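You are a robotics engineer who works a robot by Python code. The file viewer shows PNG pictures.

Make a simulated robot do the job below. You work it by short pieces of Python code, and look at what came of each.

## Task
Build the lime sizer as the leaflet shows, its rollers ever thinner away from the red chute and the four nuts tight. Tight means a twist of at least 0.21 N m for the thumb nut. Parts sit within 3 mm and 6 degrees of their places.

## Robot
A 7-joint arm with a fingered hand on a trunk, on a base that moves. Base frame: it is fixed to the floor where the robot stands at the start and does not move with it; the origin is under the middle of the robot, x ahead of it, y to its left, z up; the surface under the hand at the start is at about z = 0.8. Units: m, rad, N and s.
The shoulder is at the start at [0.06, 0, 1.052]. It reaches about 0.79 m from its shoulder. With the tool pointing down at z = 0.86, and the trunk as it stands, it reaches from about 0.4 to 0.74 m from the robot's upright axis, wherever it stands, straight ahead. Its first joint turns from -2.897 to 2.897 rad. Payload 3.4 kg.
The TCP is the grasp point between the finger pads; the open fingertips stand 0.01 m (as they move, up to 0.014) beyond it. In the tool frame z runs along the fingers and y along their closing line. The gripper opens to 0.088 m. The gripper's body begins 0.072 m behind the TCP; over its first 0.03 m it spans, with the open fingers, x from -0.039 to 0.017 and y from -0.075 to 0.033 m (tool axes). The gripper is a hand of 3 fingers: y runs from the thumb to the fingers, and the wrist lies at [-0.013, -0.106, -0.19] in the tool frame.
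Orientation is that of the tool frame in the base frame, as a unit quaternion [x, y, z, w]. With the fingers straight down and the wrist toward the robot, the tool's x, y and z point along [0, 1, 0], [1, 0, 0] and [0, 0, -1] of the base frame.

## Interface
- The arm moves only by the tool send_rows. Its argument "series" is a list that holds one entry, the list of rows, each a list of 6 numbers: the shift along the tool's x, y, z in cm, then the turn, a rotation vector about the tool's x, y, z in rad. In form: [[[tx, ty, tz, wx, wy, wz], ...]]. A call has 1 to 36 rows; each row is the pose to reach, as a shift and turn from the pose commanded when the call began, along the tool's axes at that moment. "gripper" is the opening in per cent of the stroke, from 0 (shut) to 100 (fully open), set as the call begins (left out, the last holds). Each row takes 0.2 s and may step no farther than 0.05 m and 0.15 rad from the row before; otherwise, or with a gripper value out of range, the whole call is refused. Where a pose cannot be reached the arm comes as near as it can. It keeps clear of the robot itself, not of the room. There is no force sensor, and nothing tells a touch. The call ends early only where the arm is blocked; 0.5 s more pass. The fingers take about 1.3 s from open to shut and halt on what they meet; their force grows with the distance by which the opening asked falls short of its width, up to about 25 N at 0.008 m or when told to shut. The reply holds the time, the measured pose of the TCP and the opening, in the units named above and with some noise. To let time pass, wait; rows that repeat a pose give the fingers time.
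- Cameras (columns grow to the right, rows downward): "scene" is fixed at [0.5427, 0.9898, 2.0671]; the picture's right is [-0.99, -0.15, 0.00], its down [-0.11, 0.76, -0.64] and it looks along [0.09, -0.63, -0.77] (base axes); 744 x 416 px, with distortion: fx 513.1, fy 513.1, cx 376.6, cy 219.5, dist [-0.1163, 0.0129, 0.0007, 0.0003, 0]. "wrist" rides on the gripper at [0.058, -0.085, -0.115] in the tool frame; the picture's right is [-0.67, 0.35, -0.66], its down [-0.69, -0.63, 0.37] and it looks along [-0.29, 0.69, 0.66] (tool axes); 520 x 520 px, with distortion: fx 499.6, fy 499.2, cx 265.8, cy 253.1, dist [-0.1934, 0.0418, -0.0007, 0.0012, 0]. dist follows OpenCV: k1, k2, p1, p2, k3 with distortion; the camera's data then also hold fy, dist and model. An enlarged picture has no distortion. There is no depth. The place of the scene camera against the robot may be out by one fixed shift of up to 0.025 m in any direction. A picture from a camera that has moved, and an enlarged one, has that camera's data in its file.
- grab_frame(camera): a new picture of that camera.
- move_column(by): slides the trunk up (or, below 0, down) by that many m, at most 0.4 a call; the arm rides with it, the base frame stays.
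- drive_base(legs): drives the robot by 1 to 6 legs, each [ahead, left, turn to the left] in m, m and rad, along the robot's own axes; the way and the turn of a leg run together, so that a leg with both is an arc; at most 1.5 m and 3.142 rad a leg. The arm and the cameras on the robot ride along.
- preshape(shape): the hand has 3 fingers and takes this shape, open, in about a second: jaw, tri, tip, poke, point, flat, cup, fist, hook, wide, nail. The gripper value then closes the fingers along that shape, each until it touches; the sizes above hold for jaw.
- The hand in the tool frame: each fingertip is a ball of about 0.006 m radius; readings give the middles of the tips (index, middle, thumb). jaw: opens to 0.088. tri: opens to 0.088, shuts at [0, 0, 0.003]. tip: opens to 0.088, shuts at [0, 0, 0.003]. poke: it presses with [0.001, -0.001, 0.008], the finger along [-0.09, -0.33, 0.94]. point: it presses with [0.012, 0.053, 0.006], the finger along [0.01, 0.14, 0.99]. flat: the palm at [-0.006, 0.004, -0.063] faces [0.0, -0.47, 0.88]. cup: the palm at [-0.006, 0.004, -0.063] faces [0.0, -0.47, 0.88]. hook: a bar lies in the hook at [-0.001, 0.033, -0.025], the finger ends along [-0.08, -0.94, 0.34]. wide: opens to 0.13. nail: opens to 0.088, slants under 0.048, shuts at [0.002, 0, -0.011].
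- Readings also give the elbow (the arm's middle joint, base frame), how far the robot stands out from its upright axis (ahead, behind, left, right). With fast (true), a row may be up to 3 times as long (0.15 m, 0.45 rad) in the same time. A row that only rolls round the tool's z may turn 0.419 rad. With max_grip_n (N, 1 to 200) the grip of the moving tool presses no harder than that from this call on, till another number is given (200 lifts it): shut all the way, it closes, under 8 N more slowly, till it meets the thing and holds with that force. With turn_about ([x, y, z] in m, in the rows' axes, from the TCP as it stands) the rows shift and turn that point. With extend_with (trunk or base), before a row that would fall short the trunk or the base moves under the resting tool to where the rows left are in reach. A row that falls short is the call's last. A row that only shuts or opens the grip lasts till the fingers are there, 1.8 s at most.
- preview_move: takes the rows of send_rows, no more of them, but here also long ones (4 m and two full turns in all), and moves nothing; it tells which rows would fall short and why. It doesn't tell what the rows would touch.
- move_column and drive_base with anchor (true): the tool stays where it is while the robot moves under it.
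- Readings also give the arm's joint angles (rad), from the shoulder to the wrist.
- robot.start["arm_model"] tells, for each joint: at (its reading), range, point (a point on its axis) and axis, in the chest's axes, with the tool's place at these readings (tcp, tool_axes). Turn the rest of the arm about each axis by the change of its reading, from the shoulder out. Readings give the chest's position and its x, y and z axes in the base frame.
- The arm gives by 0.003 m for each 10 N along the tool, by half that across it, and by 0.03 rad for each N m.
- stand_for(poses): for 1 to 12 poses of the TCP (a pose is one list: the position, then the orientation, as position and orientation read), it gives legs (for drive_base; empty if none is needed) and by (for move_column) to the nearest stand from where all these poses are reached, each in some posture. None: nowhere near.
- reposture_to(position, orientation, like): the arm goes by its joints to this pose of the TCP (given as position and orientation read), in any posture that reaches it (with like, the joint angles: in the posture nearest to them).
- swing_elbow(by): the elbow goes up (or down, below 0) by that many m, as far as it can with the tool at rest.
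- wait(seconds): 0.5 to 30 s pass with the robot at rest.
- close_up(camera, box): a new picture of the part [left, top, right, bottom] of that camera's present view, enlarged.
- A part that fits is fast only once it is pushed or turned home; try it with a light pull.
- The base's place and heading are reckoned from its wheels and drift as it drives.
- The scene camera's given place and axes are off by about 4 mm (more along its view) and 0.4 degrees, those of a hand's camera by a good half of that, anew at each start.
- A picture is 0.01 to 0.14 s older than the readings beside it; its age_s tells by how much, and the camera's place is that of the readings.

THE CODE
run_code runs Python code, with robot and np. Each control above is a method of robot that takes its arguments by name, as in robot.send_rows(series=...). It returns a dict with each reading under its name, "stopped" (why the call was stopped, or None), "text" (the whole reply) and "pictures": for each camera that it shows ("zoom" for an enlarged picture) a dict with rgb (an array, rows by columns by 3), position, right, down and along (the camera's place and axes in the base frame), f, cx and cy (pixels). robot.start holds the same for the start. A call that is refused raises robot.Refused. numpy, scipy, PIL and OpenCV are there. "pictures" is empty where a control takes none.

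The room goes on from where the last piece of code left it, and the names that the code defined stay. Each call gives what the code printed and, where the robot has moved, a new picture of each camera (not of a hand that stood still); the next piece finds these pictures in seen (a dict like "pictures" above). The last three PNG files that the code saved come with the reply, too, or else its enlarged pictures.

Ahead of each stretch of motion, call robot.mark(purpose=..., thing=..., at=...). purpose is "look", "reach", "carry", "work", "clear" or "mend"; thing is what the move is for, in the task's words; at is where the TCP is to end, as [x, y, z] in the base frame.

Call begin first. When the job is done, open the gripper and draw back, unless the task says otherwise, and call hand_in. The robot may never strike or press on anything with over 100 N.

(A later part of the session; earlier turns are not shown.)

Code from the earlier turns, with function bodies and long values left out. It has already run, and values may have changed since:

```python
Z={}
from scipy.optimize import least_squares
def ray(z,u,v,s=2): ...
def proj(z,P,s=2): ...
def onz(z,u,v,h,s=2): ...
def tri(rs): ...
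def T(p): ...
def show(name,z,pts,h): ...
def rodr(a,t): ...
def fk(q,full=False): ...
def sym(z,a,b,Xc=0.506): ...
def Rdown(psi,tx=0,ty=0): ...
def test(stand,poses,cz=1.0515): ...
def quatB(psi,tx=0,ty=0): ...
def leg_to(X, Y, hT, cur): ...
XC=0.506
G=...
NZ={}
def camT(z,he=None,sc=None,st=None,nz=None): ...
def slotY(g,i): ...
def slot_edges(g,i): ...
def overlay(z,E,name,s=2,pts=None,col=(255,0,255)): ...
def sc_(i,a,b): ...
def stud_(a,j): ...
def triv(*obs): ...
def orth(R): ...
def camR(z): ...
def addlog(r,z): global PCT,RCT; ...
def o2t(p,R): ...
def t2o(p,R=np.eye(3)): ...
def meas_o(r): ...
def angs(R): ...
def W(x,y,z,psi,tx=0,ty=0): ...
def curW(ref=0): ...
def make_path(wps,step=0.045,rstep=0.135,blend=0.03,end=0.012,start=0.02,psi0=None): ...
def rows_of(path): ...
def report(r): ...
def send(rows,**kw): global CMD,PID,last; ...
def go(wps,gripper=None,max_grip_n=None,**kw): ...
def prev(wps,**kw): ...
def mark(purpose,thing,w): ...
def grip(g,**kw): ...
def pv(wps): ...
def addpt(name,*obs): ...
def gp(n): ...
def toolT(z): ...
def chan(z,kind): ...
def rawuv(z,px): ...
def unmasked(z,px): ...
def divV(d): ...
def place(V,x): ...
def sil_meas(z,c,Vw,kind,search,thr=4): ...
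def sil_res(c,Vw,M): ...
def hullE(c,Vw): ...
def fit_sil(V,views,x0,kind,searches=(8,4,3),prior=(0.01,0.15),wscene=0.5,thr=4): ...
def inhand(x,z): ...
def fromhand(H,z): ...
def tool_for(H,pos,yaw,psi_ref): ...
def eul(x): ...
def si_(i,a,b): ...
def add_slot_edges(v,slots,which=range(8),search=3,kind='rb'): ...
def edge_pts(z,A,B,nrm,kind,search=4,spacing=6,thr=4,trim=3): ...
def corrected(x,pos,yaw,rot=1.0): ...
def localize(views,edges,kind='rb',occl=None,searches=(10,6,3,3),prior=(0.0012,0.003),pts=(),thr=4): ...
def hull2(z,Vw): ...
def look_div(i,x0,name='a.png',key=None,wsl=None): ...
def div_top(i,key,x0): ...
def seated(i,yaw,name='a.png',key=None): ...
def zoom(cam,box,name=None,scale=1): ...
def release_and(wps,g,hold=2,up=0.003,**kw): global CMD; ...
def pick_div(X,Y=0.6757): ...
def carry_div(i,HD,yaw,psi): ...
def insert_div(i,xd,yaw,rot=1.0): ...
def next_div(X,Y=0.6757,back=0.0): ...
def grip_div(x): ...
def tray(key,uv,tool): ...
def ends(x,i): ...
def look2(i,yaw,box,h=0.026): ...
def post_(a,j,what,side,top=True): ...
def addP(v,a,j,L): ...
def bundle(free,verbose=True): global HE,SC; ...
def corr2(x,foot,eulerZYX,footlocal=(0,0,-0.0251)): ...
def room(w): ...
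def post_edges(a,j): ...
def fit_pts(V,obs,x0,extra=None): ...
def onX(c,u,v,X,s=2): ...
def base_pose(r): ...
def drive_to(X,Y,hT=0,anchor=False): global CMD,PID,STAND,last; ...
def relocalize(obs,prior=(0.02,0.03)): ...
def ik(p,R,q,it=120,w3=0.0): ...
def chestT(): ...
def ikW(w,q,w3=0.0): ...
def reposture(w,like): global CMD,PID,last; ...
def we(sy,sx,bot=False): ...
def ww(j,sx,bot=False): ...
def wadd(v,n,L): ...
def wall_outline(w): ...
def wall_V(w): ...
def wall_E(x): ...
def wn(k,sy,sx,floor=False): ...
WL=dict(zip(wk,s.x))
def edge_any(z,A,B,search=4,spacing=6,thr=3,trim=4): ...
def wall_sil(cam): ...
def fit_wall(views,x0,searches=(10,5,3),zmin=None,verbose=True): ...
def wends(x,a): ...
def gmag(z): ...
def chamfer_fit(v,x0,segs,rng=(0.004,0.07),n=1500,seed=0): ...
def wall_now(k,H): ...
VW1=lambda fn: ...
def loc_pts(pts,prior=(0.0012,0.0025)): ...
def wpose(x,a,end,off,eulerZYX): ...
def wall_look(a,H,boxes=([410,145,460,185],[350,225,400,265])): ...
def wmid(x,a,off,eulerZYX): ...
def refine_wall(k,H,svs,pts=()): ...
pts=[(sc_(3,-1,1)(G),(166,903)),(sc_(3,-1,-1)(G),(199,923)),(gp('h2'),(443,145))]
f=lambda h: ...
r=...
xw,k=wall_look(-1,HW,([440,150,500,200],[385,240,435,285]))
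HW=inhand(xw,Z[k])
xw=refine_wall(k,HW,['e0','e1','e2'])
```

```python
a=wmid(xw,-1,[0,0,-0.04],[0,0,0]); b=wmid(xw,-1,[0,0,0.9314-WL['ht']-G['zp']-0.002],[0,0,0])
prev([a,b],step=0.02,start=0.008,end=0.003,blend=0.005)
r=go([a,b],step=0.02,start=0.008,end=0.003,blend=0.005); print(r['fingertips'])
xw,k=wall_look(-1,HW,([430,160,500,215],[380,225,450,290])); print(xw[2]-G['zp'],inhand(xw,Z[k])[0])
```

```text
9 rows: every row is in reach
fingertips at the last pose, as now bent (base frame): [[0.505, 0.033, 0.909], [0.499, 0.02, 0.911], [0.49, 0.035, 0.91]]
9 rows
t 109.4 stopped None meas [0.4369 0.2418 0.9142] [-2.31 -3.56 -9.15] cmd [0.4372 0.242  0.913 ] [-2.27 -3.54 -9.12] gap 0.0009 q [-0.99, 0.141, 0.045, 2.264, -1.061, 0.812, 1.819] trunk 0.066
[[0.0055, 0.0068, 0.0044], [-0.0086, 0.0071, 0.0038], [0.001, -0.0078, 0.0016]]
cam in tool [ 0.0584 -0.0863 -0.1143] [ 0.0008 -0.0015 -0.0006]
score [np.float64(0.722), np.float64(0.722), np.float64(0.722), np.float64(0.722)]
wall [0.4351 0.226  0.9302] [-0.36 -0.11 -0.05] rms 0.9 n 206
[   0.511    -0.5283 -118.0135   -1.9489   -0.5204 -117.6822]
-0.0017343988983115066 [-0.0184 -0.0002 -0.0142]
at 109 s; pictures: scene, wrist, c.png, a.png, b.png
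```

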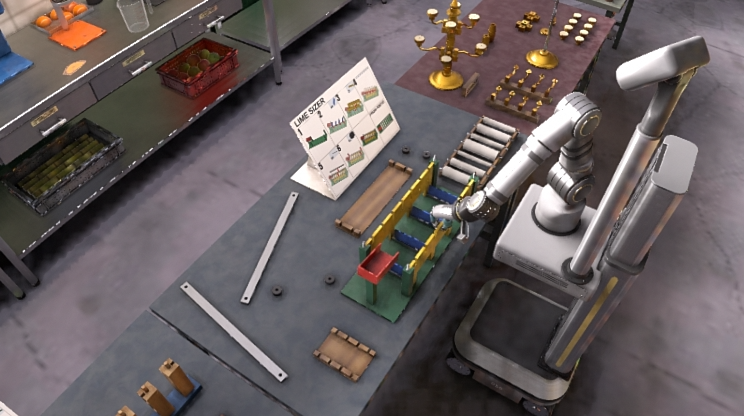

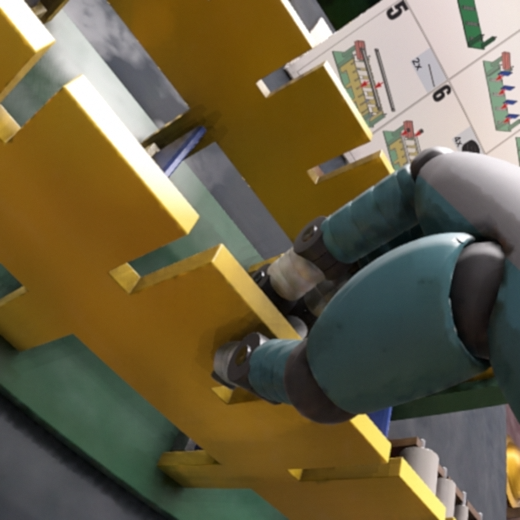

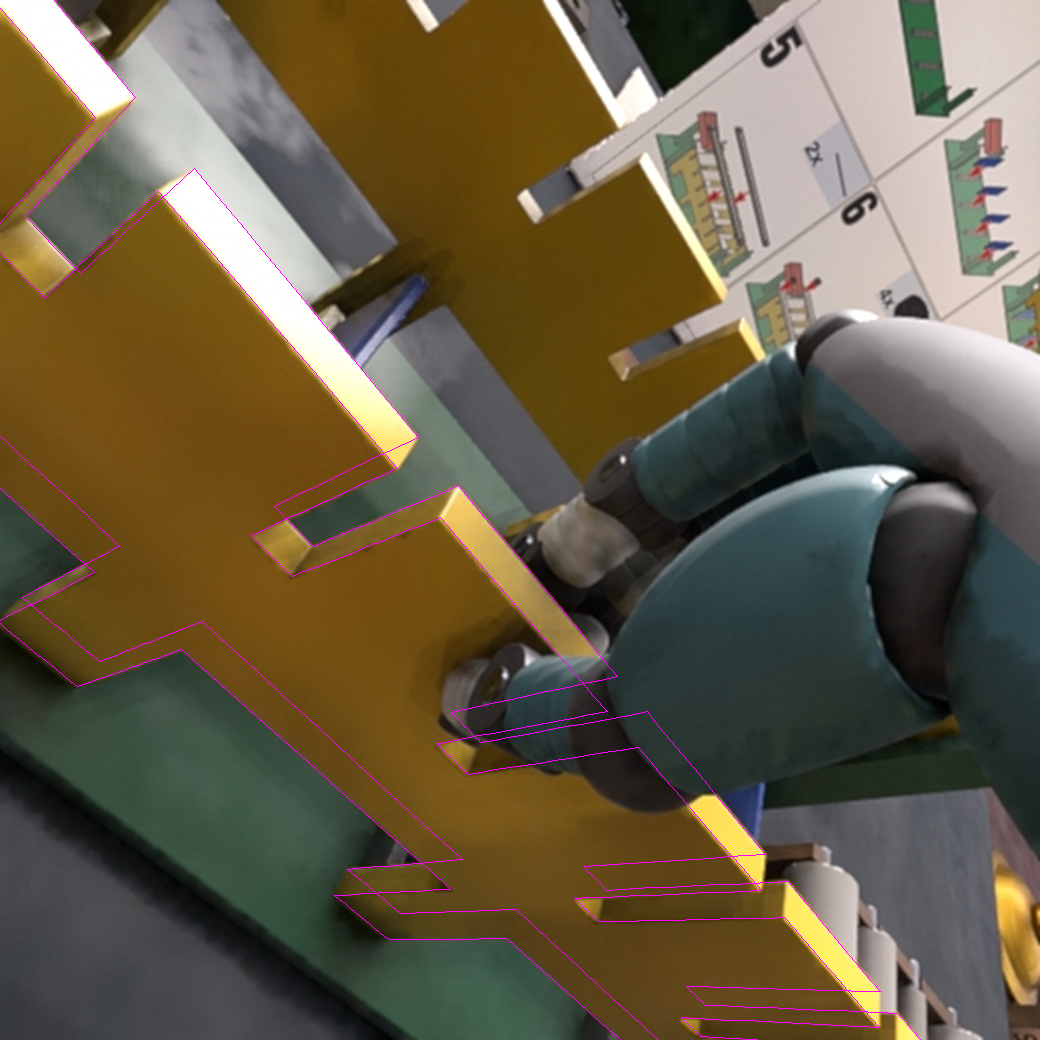

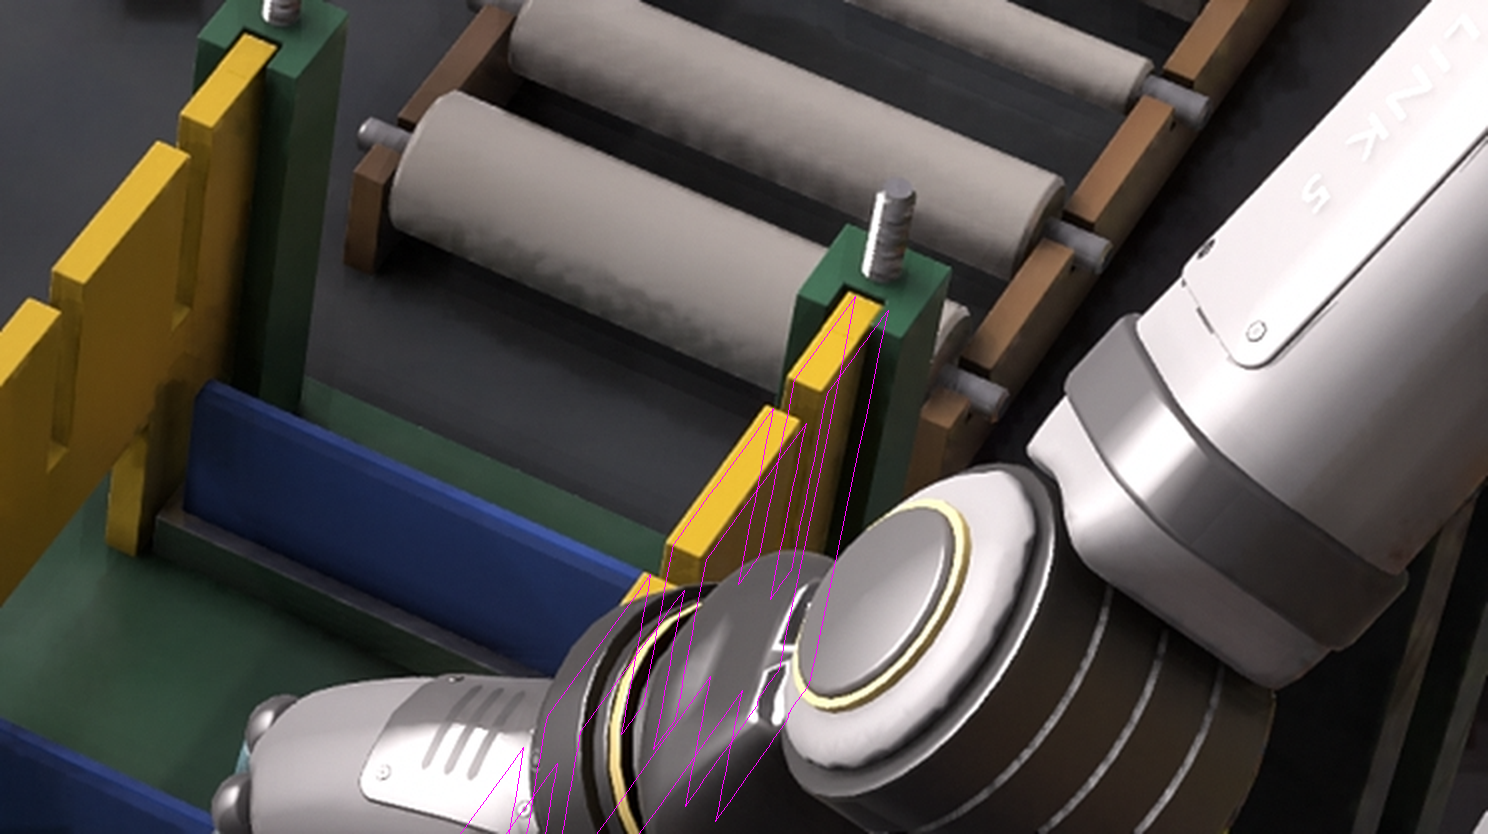

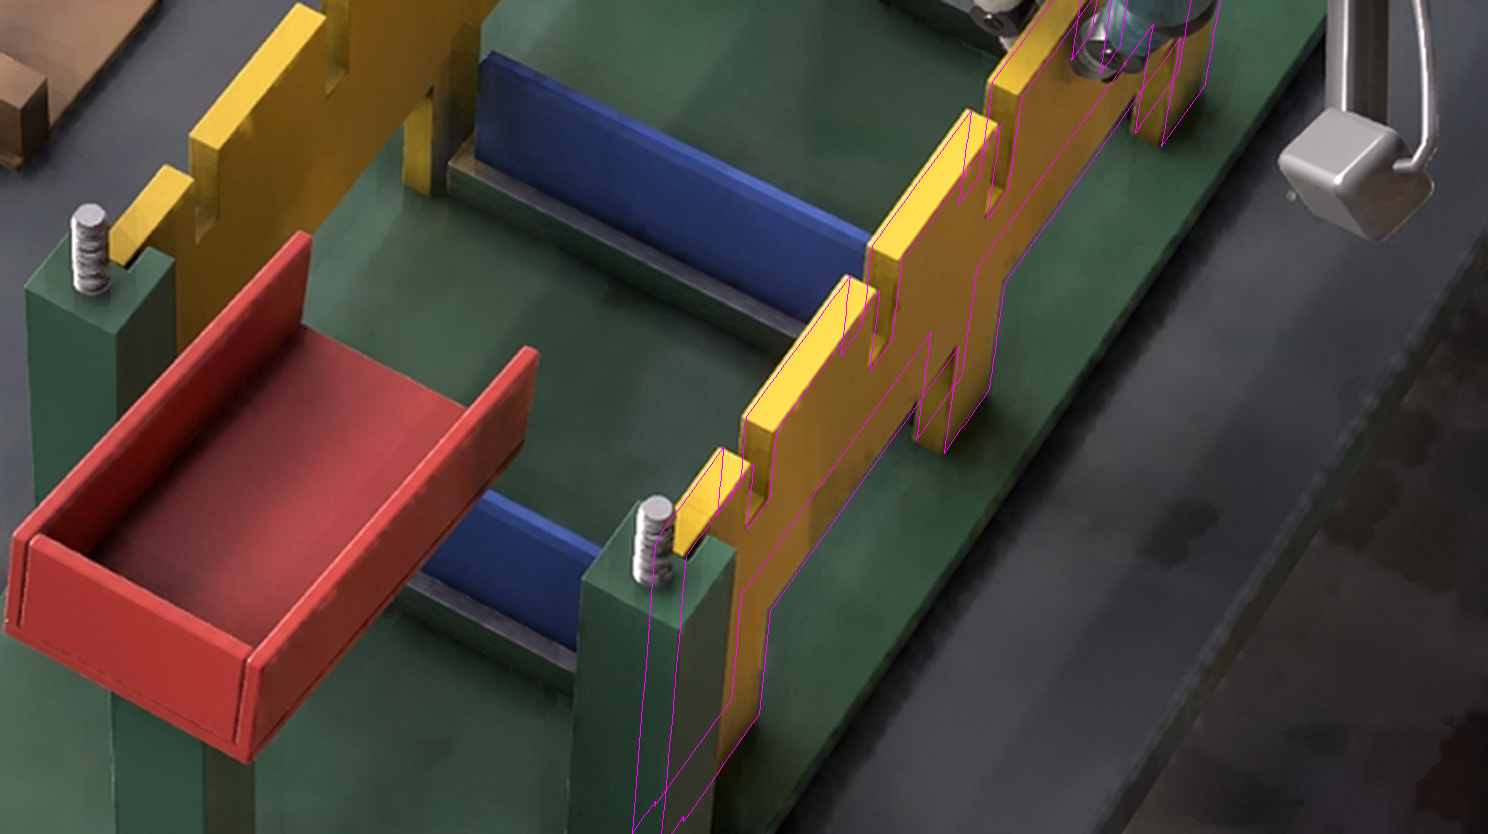

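```python
Z['rr']=zoom('scene',[430,112,530,195],'a.png',2)
c=camT(Z['r']); cw=camT(Z['w3'])
print('pin near end',triv(('r',(829,748)),('w3',(197,536))),'pin far',triv(('r',(428,575)),('w3',(792,115))))
```

```text
pin near end (array([ 0.4277, -0.0517,  0.8295]), [np.float64(0.0010353376445629522), np.float64(0.0010353376445628286)]) pin far (array([ 0.5847, -0.051 ,  0.8316]), [np.float64(0.0002602757213214982), np.float64(0.00026027572132165857)])
at 109 s; pictures: a.png
```

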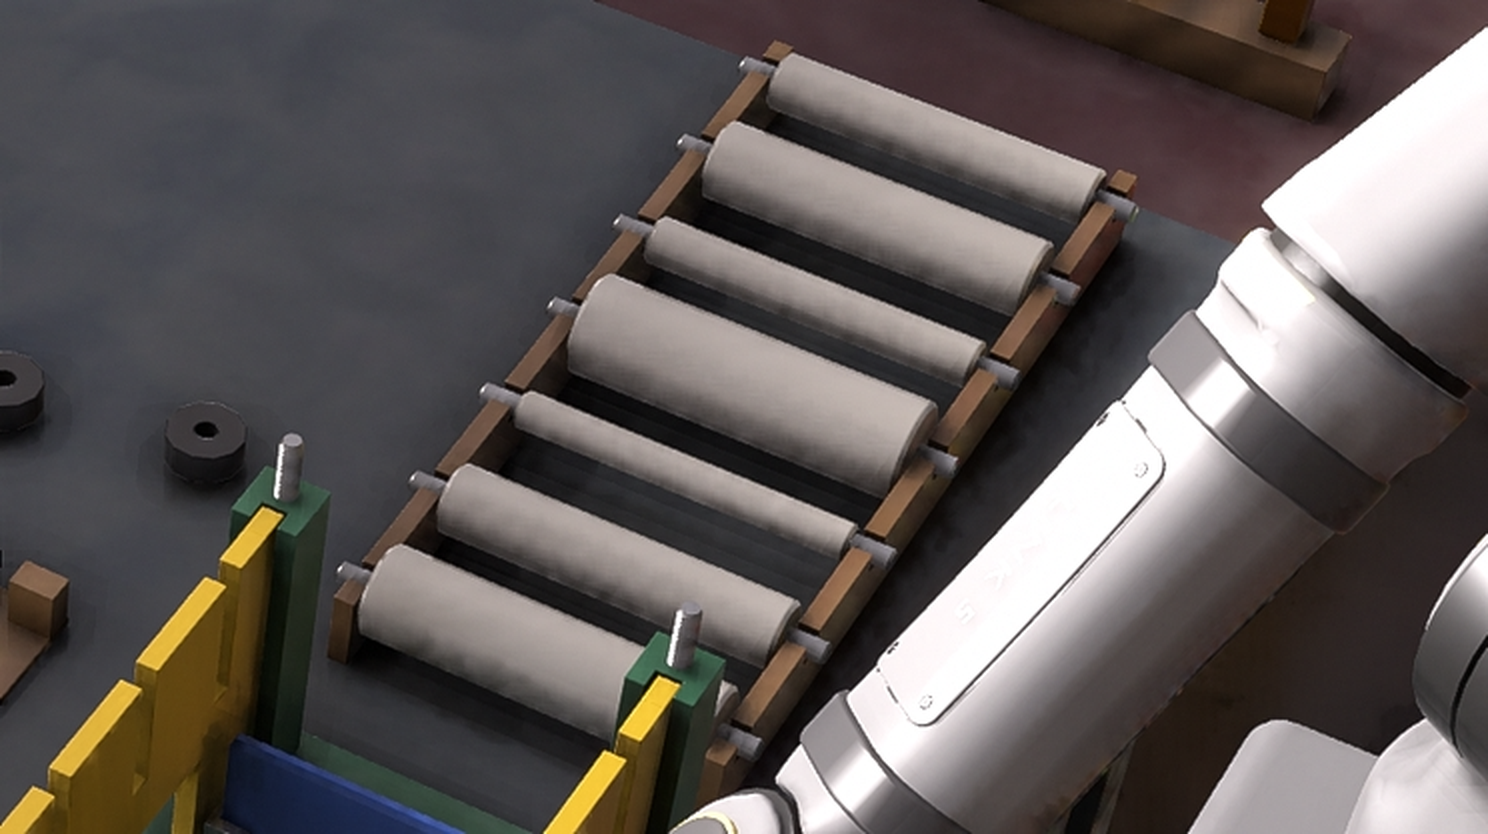

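```python
def cyl_sil(c,P,d,R,l0,l1):
    v=c['position']-P; v=v-d*(v@d); dist=np.linalg.norm(v); v/=dist; n=np.cross(d,v); a=R/dist
    return [(P+d*l0+R*(a*v+s*np.sqrt(1-a*a)*n),P+d*l1+R*(a*v+s*np.sqrt(1-a*a)*n)) for s in(1,-1)]
c=camT(Z['rr']); ZR=0.831; ex=np.array([1.,0,0]); RL=[]
for j,dg in enumerate([34,28,16,40,20,34,24]):
    Y=-0.051-0.054*j; R=dg/2000
    for se in (7,4,3):
        P=np.array([XC,Y,ZR]); M=[]
        for s,(A,B) in enumerate(cyl_sil(c,P,ex,R,-0.02 if j<2 else -0.05,0.05)):
            uv=proj(c,np.array([A,B,P]),1); M.append(edge_pts(Z['rr'],uv[0],uv[1],uv[2]-(uv[0]+uv[1])/2,'gray',se))
        f=lambda y: np.concatenate([sil_res(c,np.array(e),[(0,1,px)]) for e,px in zip(cyl_sil(c,np.array([XC,y[0],ZR]),ex,y[1],-0.05,0.05),M)])
        s=least_squares(f,[Y,R],x_scale=1e-3,loss='soft_l1'); Y,R=s.x
    print(j,'Y',round(Y,4),'dia',round(2000*R,1),[len(m) for m in M],np.sqrt(np.mean(s.fun**2)).round(2)); RL.append((Y,R))
for a,b in [((341,571),(757,748)),((414,479),(826,651)),((484,391),(891,557)),((551,305),(954,464)),((618,222),(1016,377)),((681,141),(1075,293)),((743,64),(1135,211))]:
    print(onz(c,*a,ZR),onz(c,*b,ZR))
print('body ends',onz(c,587,325,ZR),onz(c,917,452,ZR),onz(c,522,408,ZR),onz(c,849,540,ZR))
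```

```text
0 Y -0.0501 dia 33.7 [16, 16] 0.07
1 Y -0.1039 dia 26.0 [16, 16] 0.05
2 Y -0.158 dia 13.9 [23, 17] 0.07
3 Y -0.2117 dia 38.0 [22, 22] 0.04
4 Y -0.2689 dia 13.7 [22, 22] 0.13
5 Y -0.3194 dia 30.0 [22, 22] 0.05
6 Y -0.377 dia 17.6 [21, 18] 0.38
[ 0.5849 -0.0504  0.831 ] [ 0.4272 -0.0511  0.831 ]
[ 0.5849 -0.1048  0.831 ] [ 0.4269 -0.1053  0.831 ]
[ 0.5849 -0.1586  0.831 ] [ 0.427  -0.1592  0.831 ]
[ 0.5853 -0.2126  0.831 ] [ 0.4276 -0.2141  0.831 ]
[ 0.585  -0.2669  0.831 ] [ 0.4272 -0.2677  0.831 ]
[ 0.5854 -0.321   0.831 ] [ 0.4271 -0.321   0.831 ]
[ 0.5851 -0.3745  0.831 ] [ 0.4263 -0.3752  0.831 ]
body ends [ 0.5694 -0.21    0.831 ] [ 0.4412 -0.2127  0.831 ] [ 0.5694 -0.158   0.831 ] [ 0.4429 -0.1591  0.831 ]
at 109 s; pictures: none, as the robot has not moved
```

```python
for j,dg,Y in [(4,18,-0.2657),(6,22,-0.3735)]:
    R=dg/2000
    for se in (3,3):
        P=np.array([XC,Y,ZR]); M=[]
        for s,(A,B) in enumerate(cyl_sil(c,P,ex,R,-0.05,0.05)):
            uv=proj(c,np.array([A,B,P]),1); M.append(edge_pts(Z['rr'],uv[0],uv[1],uv[2]-(uv[0]+uv[1])/2,'gray',se))
        f=lambda y: np.concatenate([sil_res(c,np.array(e),[(0,1,px)]) for e,px in zip(cyl_sil(c,np.array([XC,y[0],ZR]),ex,y[1],-0.05,0.05),M)])
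        s=least_squares(f,[Y,R],x_scale=1e-3,loss='soft_l1'); Y,R=s.x
    print(j,round(Y,4),round(2000*R,1),[len(m) for m in M]); RL[j]=(Y,R)
cw=curW(0); tg=W(0.507,RL[3][0],0.875,-90,-3); mark('reach','thickest roller',W(0.507,RL[3][0],0.833,-90))
wps=[cw+[0,0,0.06,0,0,0],W(0.47,0.17,1.03,-20,-2,-3),W(0.50,-0.10,1.02,-80),W(0.507,RL[3][0],0.95,-90,-3),tg]
pv(wps+[W(0.507,RL[3][0],0.833,-90,-3),W(0.507,-0.2,1.0,-90,10),W(0.507,0.36,1.0,-90,45),W(0.507,0.388,0.912,-90,45)])
r=release_and(wps,30,hold=2,up=0.0015,blend=[0.025,0.06,0.07,0.03],end=0.012,start=0.012)
Z['rp']=zoom('wrist',[0,0,520,520],'a.png',2); Z['walls']=zoom('scene',[355,160,479,285],'b.png',2)
```

```text
4 -0.2655 18.1 [22, 21]
6 -0.3733 22.3 [21, 20]
every row is in reach
fingertips at the last pose, as now bent (base frame): [[0.626, 0.131, 0.905], [0.613, 0.137, 0.904], [0.626, 0.141, 0.916]]
21 rows
t 114.0 stopped None meas [ 0.5051 -0.2104  0.8737] [-90.29  -2.79   0.16] cmd [ 0.507  -0.2117  0.875 ] [-90.  -3.  -0.] gap 0.0267 q [-0.328, 0.442, -0.674, 2.122, -0.752, 0.599, 1.925] trunk 0.066
cam in tool [ 0.0584 -0.0858 -0.1169] [ 0.0037  0.0018 -0.0045]
at 114 s; pictures: scene, wrist, a.png, b.png
```

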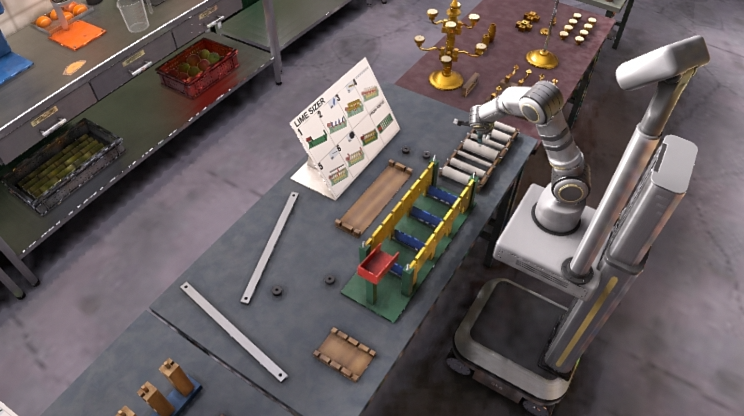

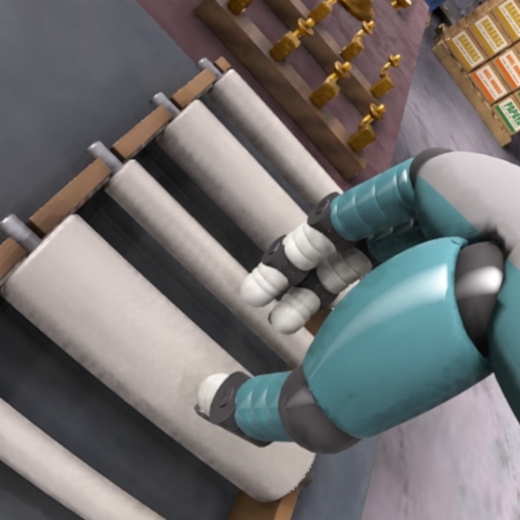

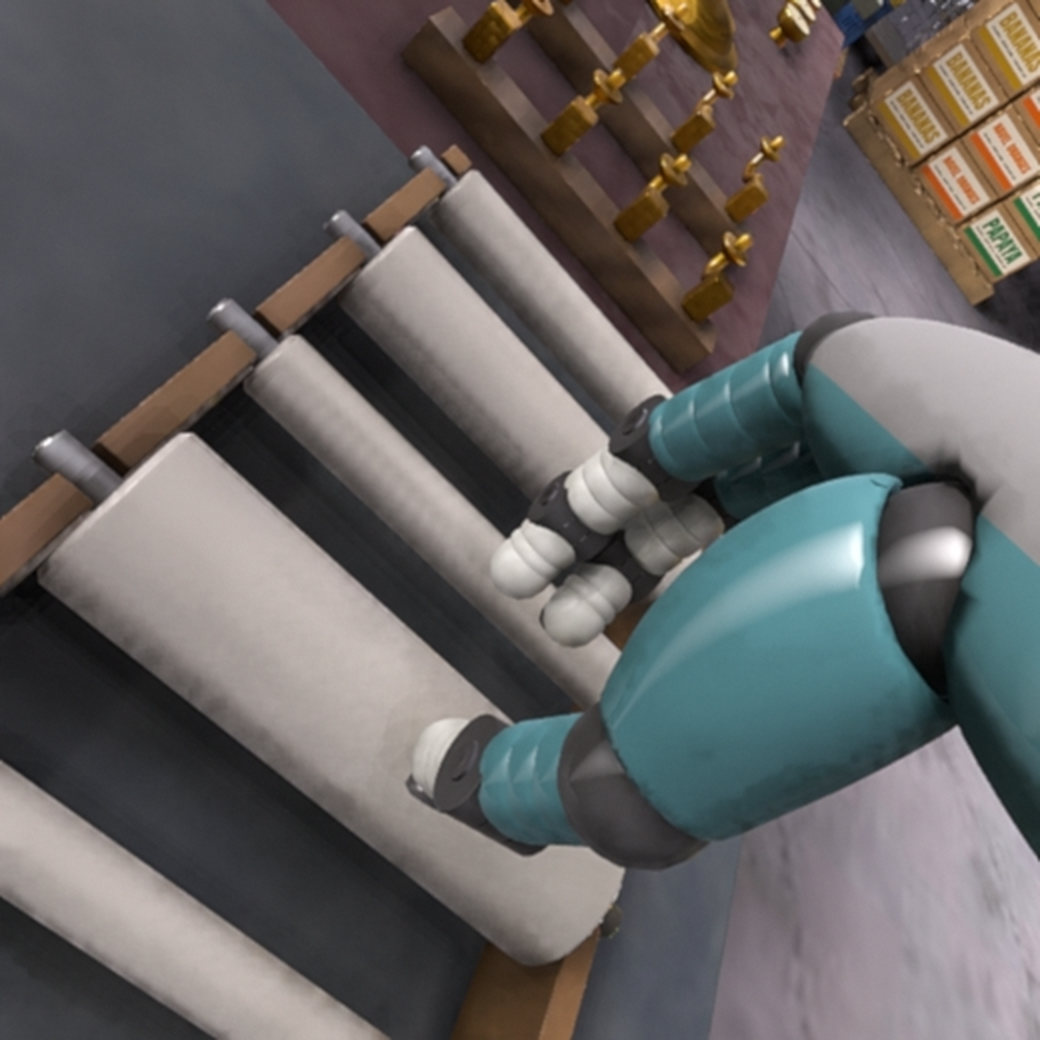

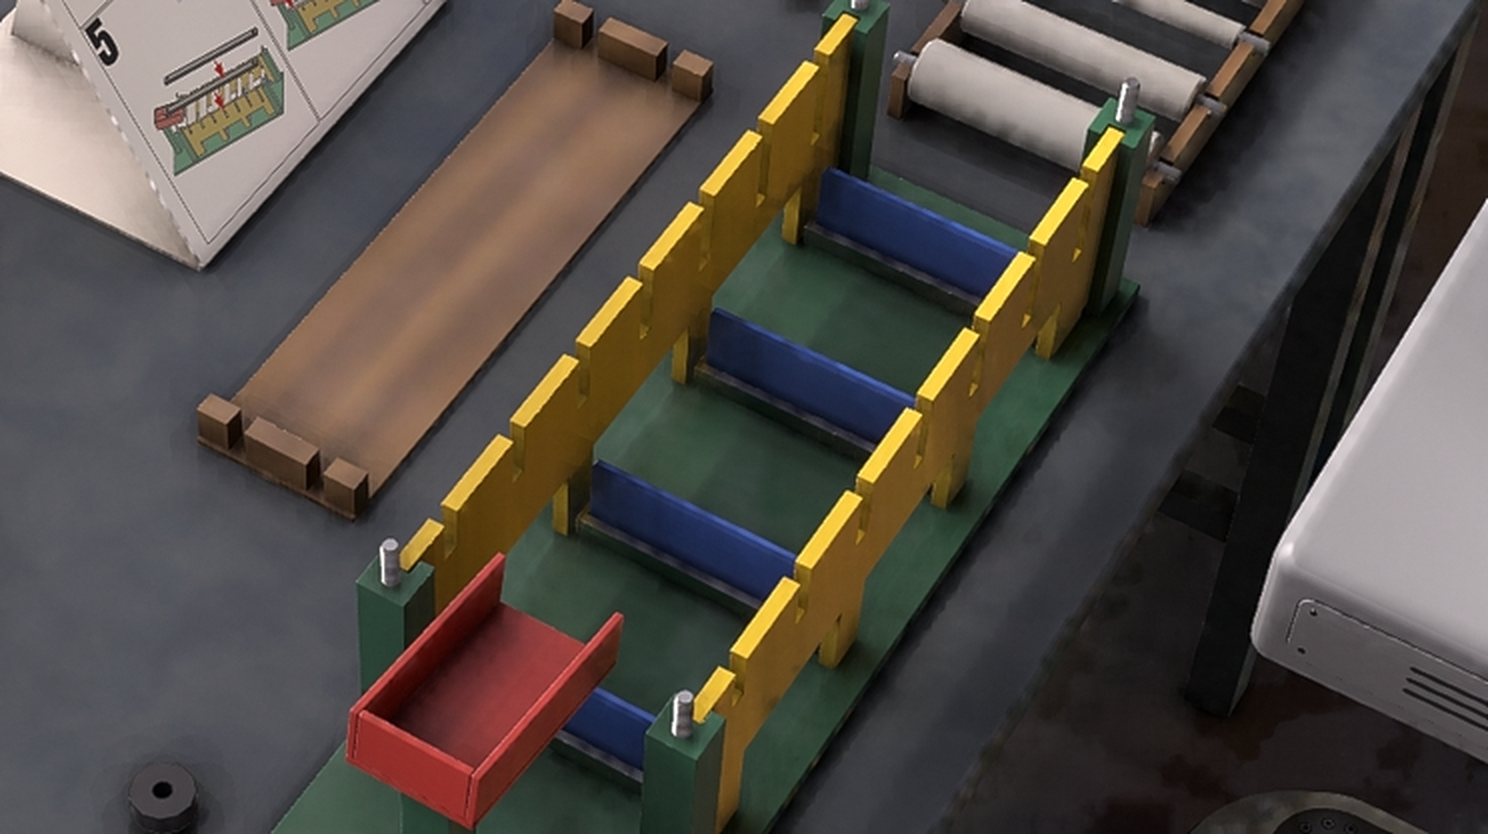

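```python
import inspect
print(RL, WL)
def roll_E(c,x,R,Lb=0.064,Lp=0.079,Rp=0.004):
    # x=(X,Y,Z,yaw,pitch)
    P=np.array(x[:3]); d=np.array([np.cos(x[3])*np.cos(x[4]),np.sin(x[3])*np.cos(x[4]),np.sin(x[4])])
    E=cyl_sil(c,P,d,R,-Lb,Lb)+cyl_sil(c,P,d,Rp,Lb,Lp)+cyl_sil(c,P,d,Rp,-Lp,-Lb)
    u=np.cross(d,[0,0,1.]); u/=np.linalg.norm(u); v=np.cross(d,u)
    for l,r in [(-Lb,R),(Lb,R),(-Lp,Rp),(Lp,Rp)]:
        a=np.linspace(0,2*np.pi,25); Q=P+l*d+r*(np.cos(a)[:,None]*u+np.sin(a)[:,None]*v); E+=list(zip(Q[:-1],Q[1:]))
    return E
c=camT(Z['rp']); E=[]
for j in range(7): E+=roll_E(c,[XC,RL[j][0],0.831,0,0],RL[j][1])
overlay(Z['rp'],E,'a.png')
zoom('scene',[0,0,744,416],'b.png',2)
```

```text
[(np.float64(-0.05014950321093099), np.float64(0.016859587233113645)), (np.float64(-0.10394887191442431), np.float64(0.013012823584192264)), (np.float64(-0.1579992125422746), np.float64(0.0069352982387439616)), (np.float64(-0.21171300295499373), np.float64(0.01900539573297483)), (np.float64(-0.2655335345142818), np.float64(0.009052644531571645)), (np.float64(-0.3194434990969992), np.float64(0.014992036801121033)), (np.float64(-0.37332595223847537), np.float64(0.011125521737169372))] {'L': np.float64(0.38912320427489405), 'T': np.float64(0.00735785890818419), 'pitch': np.float64(0.053915258878236984), 'nw': np.float64(0.009646422511950942), 'd1': np.float64(0.024871197508633935), 'dd': np.float64(0.004755112938370676), 'H': np.float64(0.11843760436367314), 'hw': np.float64(0.07605266226331284), 'w1': np.float64(0.15067004590632407), 'w2': np.float64(0.06488987456392091), 'w3': np.float64(0.04315299054015319), 'w4': np.float64(-0.042968593255734495), 'w5': np.float64(-0.06536320462634798), 'w6': np.float64(-0.15047426305795017), 'ht': np.float64(0.11611370808508503), 'nf': np.float64(0.008770541195651058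)}
at 114 s; pictures: a.png, b.png
```

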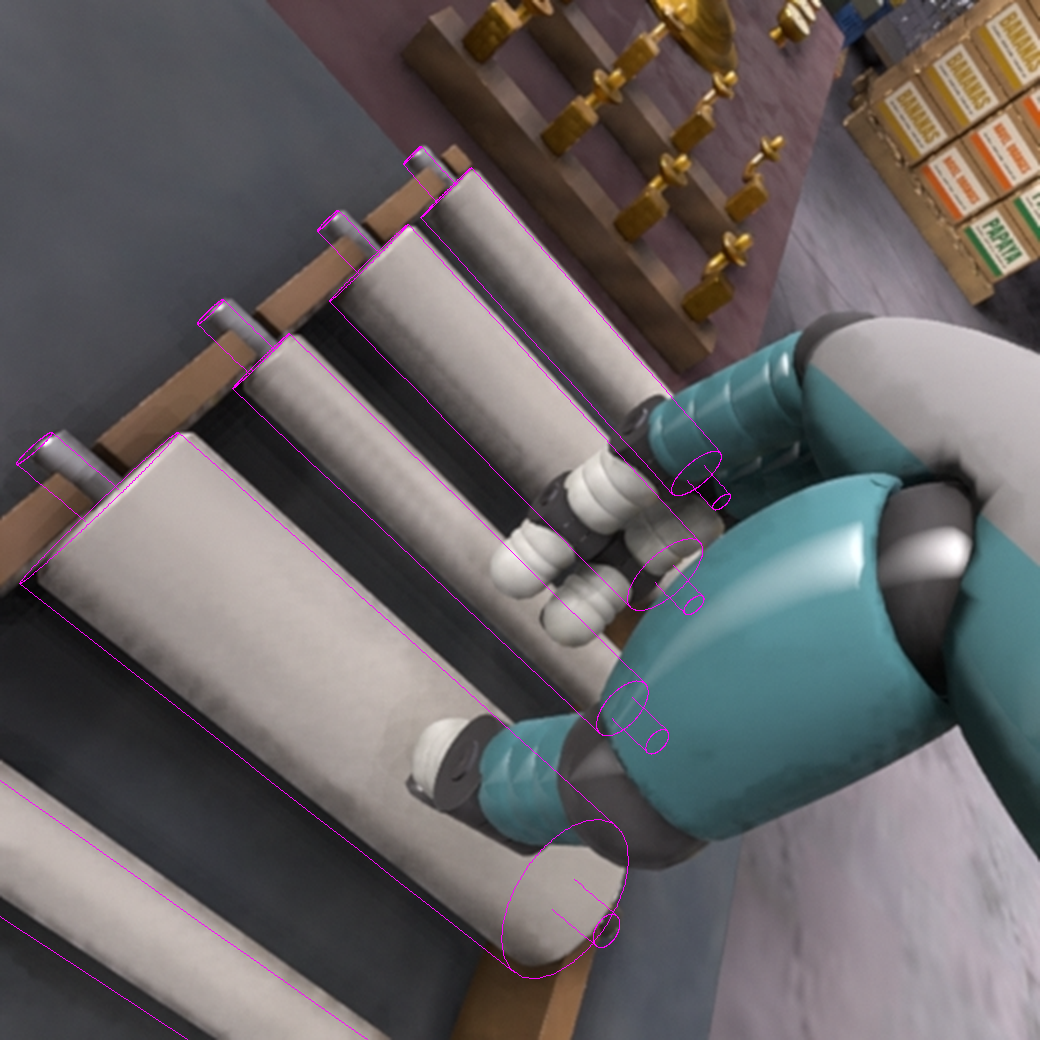

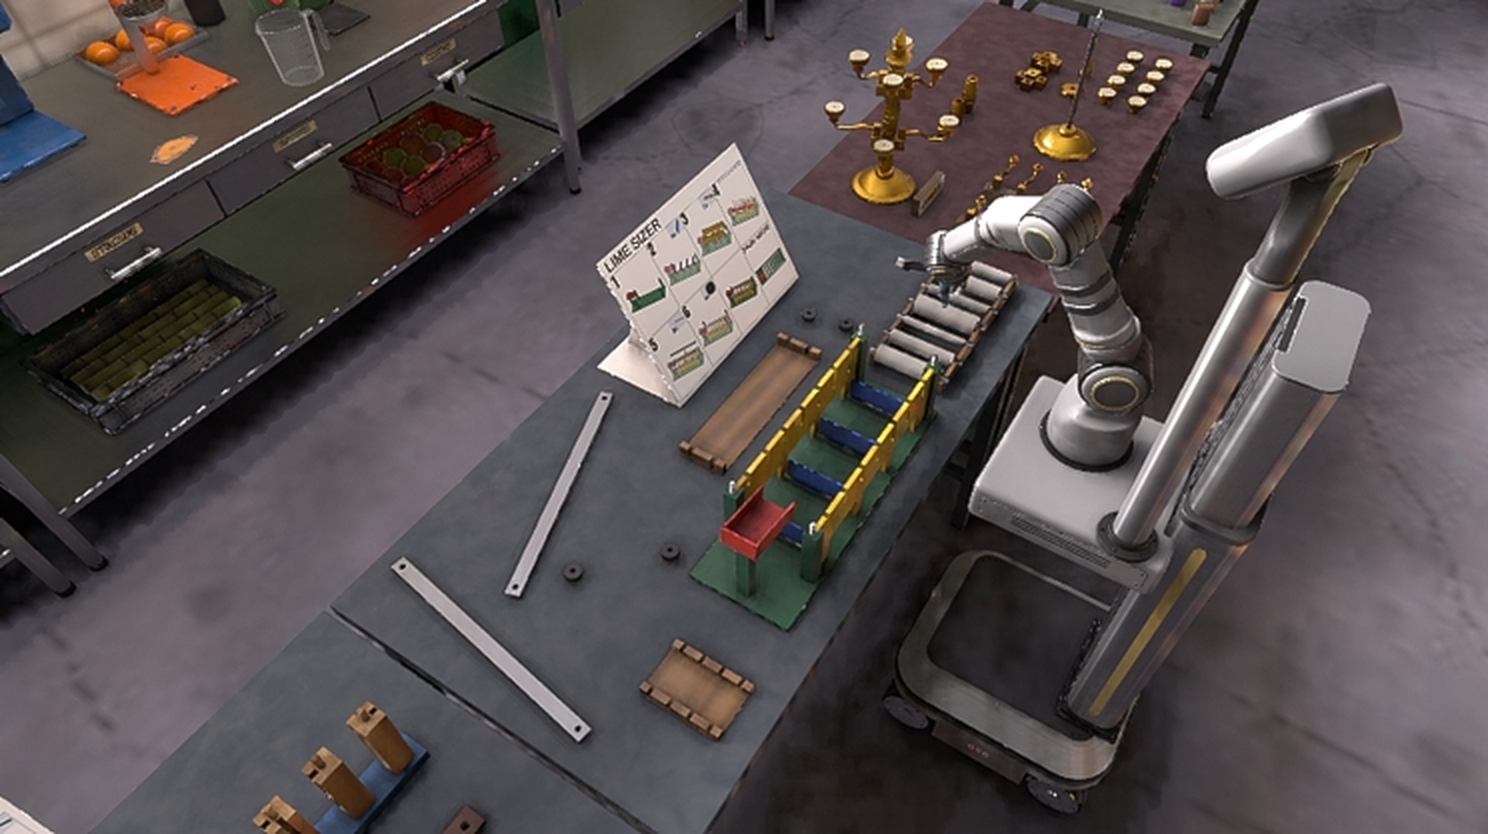

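```python
zoom('scene',[290,65,410,210],'b.png',2)
def roll_meas(z,c,x,R,Lb=0.064,search=5,thr=6,lr=(-0.06,0.06)):
    P=np.array(x[:3]); d=np.array([np.cos(x[3])*np.cos(x[4]),np.sin(x[3])*np.cos(x[4]),np.sin(x[4])])
    M=[]; ctr=proj(c,P,1)[0]
    for s,(A,B) in enumerate(cyl_sil(c,P,d,R,*lr)):
        a,b=proj(c,np.array([A,B]),1)
        t=(b-a)/np.linalg.norm(b-a); n=np.array([-t[1],t[0]]); n*=np.sign((ctr-a)@n)
        px=unmasked(z,edge_pts(z,a,b,n,'gray',search,thr=thr))
        M.append(px)
    return M
```

```text
at 114 s; pictures: b.png
```

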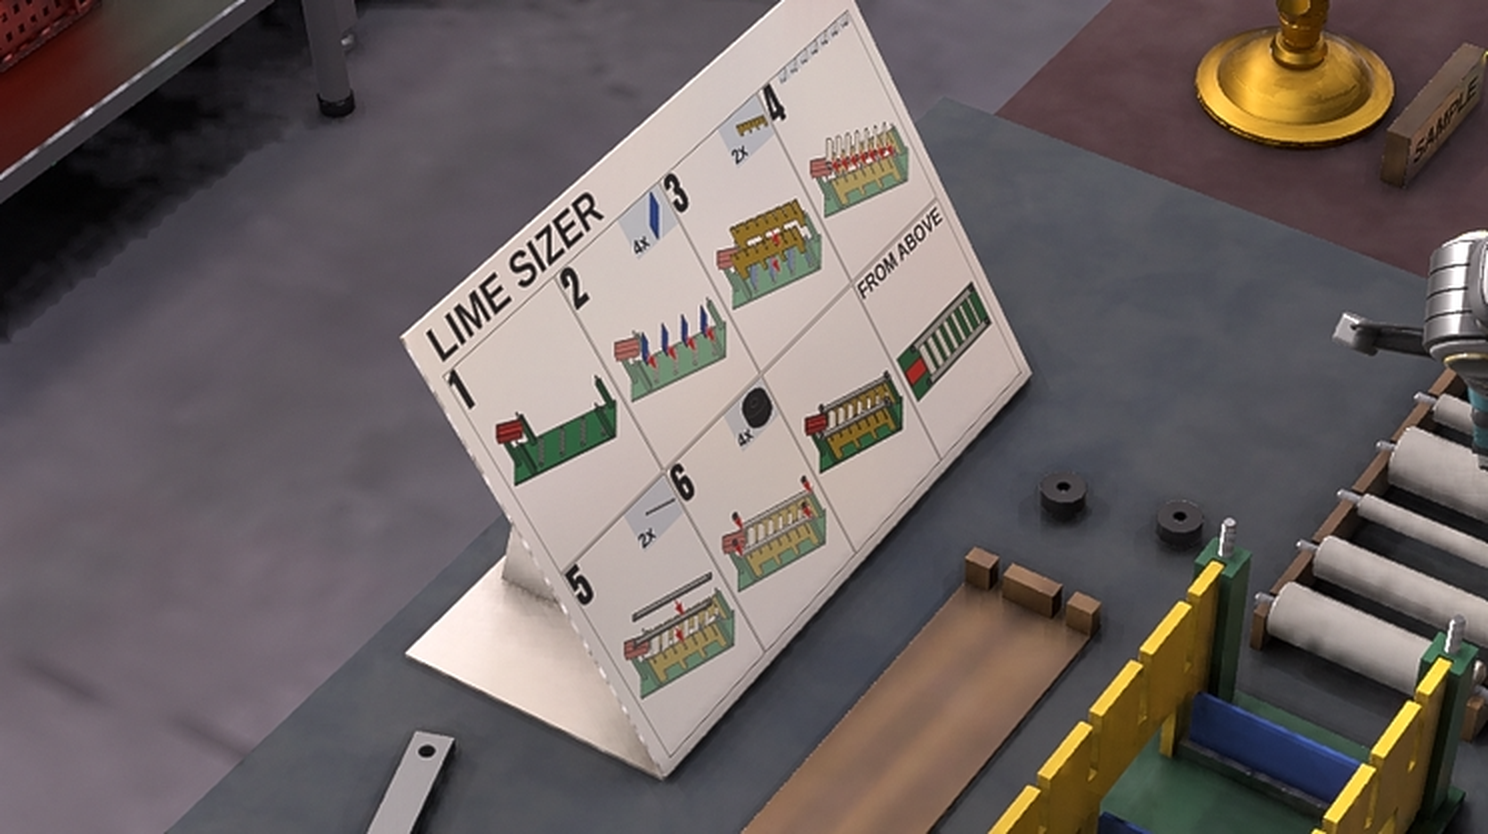

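```python
def roll_res(c,x,R,M,lr=(-0.06,0.06)):
    P=np.array(x[:3]); d=np.array([np.cos(x[3])*np.cos(x[4]),np.sin(x[3])*np.cos(x[4]),np.sin(x[4])]); o=[np.zeros(0)]
    for (A,B),px in zip(cyl_sil(c,P,d,R,*lr),M):
        if len(px)==0: continue
        a,b=proj(c,np.array([A,B]),1); t=(b-a)/np.linalg.norm(b-a); o.append((px-a)@np.array([-t[1],t[0]])/0.5/np.sqrt(max(1,len(px)/4)))
    return np.concatenate(o)
def loc_rack(v,js,lr=(-0.03,0.058)):
    z=Z[v]; y=np.zeros(6)
    for se in (8,4,3):
        c=camT(z,nz=y); MM={j:roll_meas(z,c,[XC,RL[j][0],0.831,0,0],RL[j][1],search=se,lr=lr) for j in js}
        s=least_squares(lambda y: np.concatenate([roll_res(camT(z,nz=y),[XC,RL[j][0],0.831,0,0],RL[j][1],MM[j],lr) for j in js]+[y/np.r_[[0.0015]*3,[0.003]*3]]),y,x_scale=1e-3,loss='cauchy'); y=s.x
    NZ[z['pid']]=y; print('nz',y,'rms',np.sqrt(np.mean(s.fun**2)))
    c=camT(z); E=[]
    for j in js: E+=roll_E(c,[XC,RL[j][0],0.831,0,0],RL[j][1])
    overlay(z,E,'a.png',pts=[(p+0.5)*2-0.5 for j in js for px in MM[j] for p in px]); print('tool',toolT(z)[0],np.degrees(angs(toolT(z)[1])))
loc_rack('rp',[2,3,4,5,6])
```

```text
nz [ 0.      0.0022 -0.     -0.0015 -0.0006 -0.0002] rms 0.17885693482287604
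tool [ 0.505 -0.209  0.876] [-90.033   -3.0094   0.0087]
at 114 s; pictures: a.png
```

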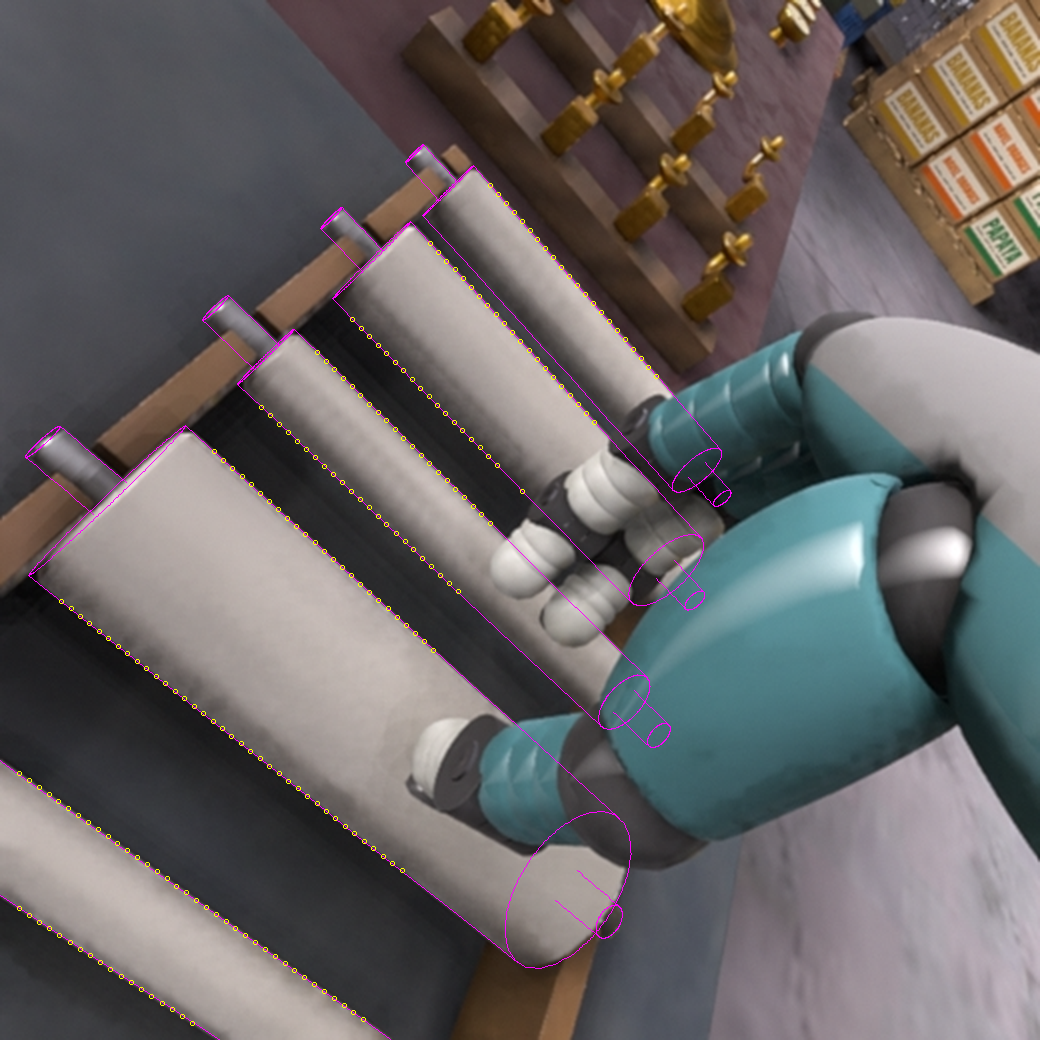

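```python
w=W(0.508,-0.2138,0.832,-90,-3)
mark('reach','thickest roller',w)
go([W(0.508,-0.2138,0.858,-90,-3),w],gripper=56,start=0.007,end=0.008,blend=0.01)
r=grip(0,max_grip_n=15)
Z['g1']=zoom('wrist',[0,0,520,520],'a.png',2)
print(r['text'][:1500])
```

```text
5 rows
t 115.4 stopped None meas [ 0.508  -0.2135  0.8312] [-90.29  -2.79   0.16] cmd [ 0.508  -0.2138  0.832 ] [-90.  -3.  -0.] gap 0.0479 q [-0.309, 0.607, -0.658, 2.101, -0.742, 0.482, 2.004] trunk 0.066
t 116.7 stopped None meas [ 0.5082 -0.2133  0.8313] [-90.29  -2.79   0.16] cmd [ 0.508  -0.2138  0.832 ] [-90.  -3.  -0.] gap 0.0321 q [-0.309, 0.606, -0.658, 2.101, -0.742, 0.482, 2.004] trunk 0.066
cam in tool [ 0.0574 -0.0849 -0.1145] [ 0.0022 -0.0002 -0.0053]
time_s: 116.7
position: [0.3689, -0.4105, 0.8313]
orientation: [0.975, -0.219, -0.004, 0.024]
finger_gap: 0.0321
shape: jaw
fingertips: [[0.0047, 0.0224, 0.0023], [-0.009, 0.023, 0.003], [0.0005, -0.022, 0.0017]]
joint angles: [-0.309, 0.606, -0.658, 2.101, -0.742, 0.482, 2.004]
elbow: [0.3157, -0.1154, 1.2505]
joints allow a turn about the tool's z of: [2.618, -6.283]
trunk travel left (down, up): [-0.524, 0.066]
robot x, y, heading: [0.0962, -0.0421, -0.437]
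stands out: [0.479, 0.27, 0.264, 0.268]
chest position: [0.0956, -0.0466, 1.0515]
chest axes: [[0.9068, -0.4216, 0.0002], [0.4216, 0.9068, -0.0005], [0.0, 0.0005, 1.0]]
at 117 s; pictures: scene, wrist, a.png
```

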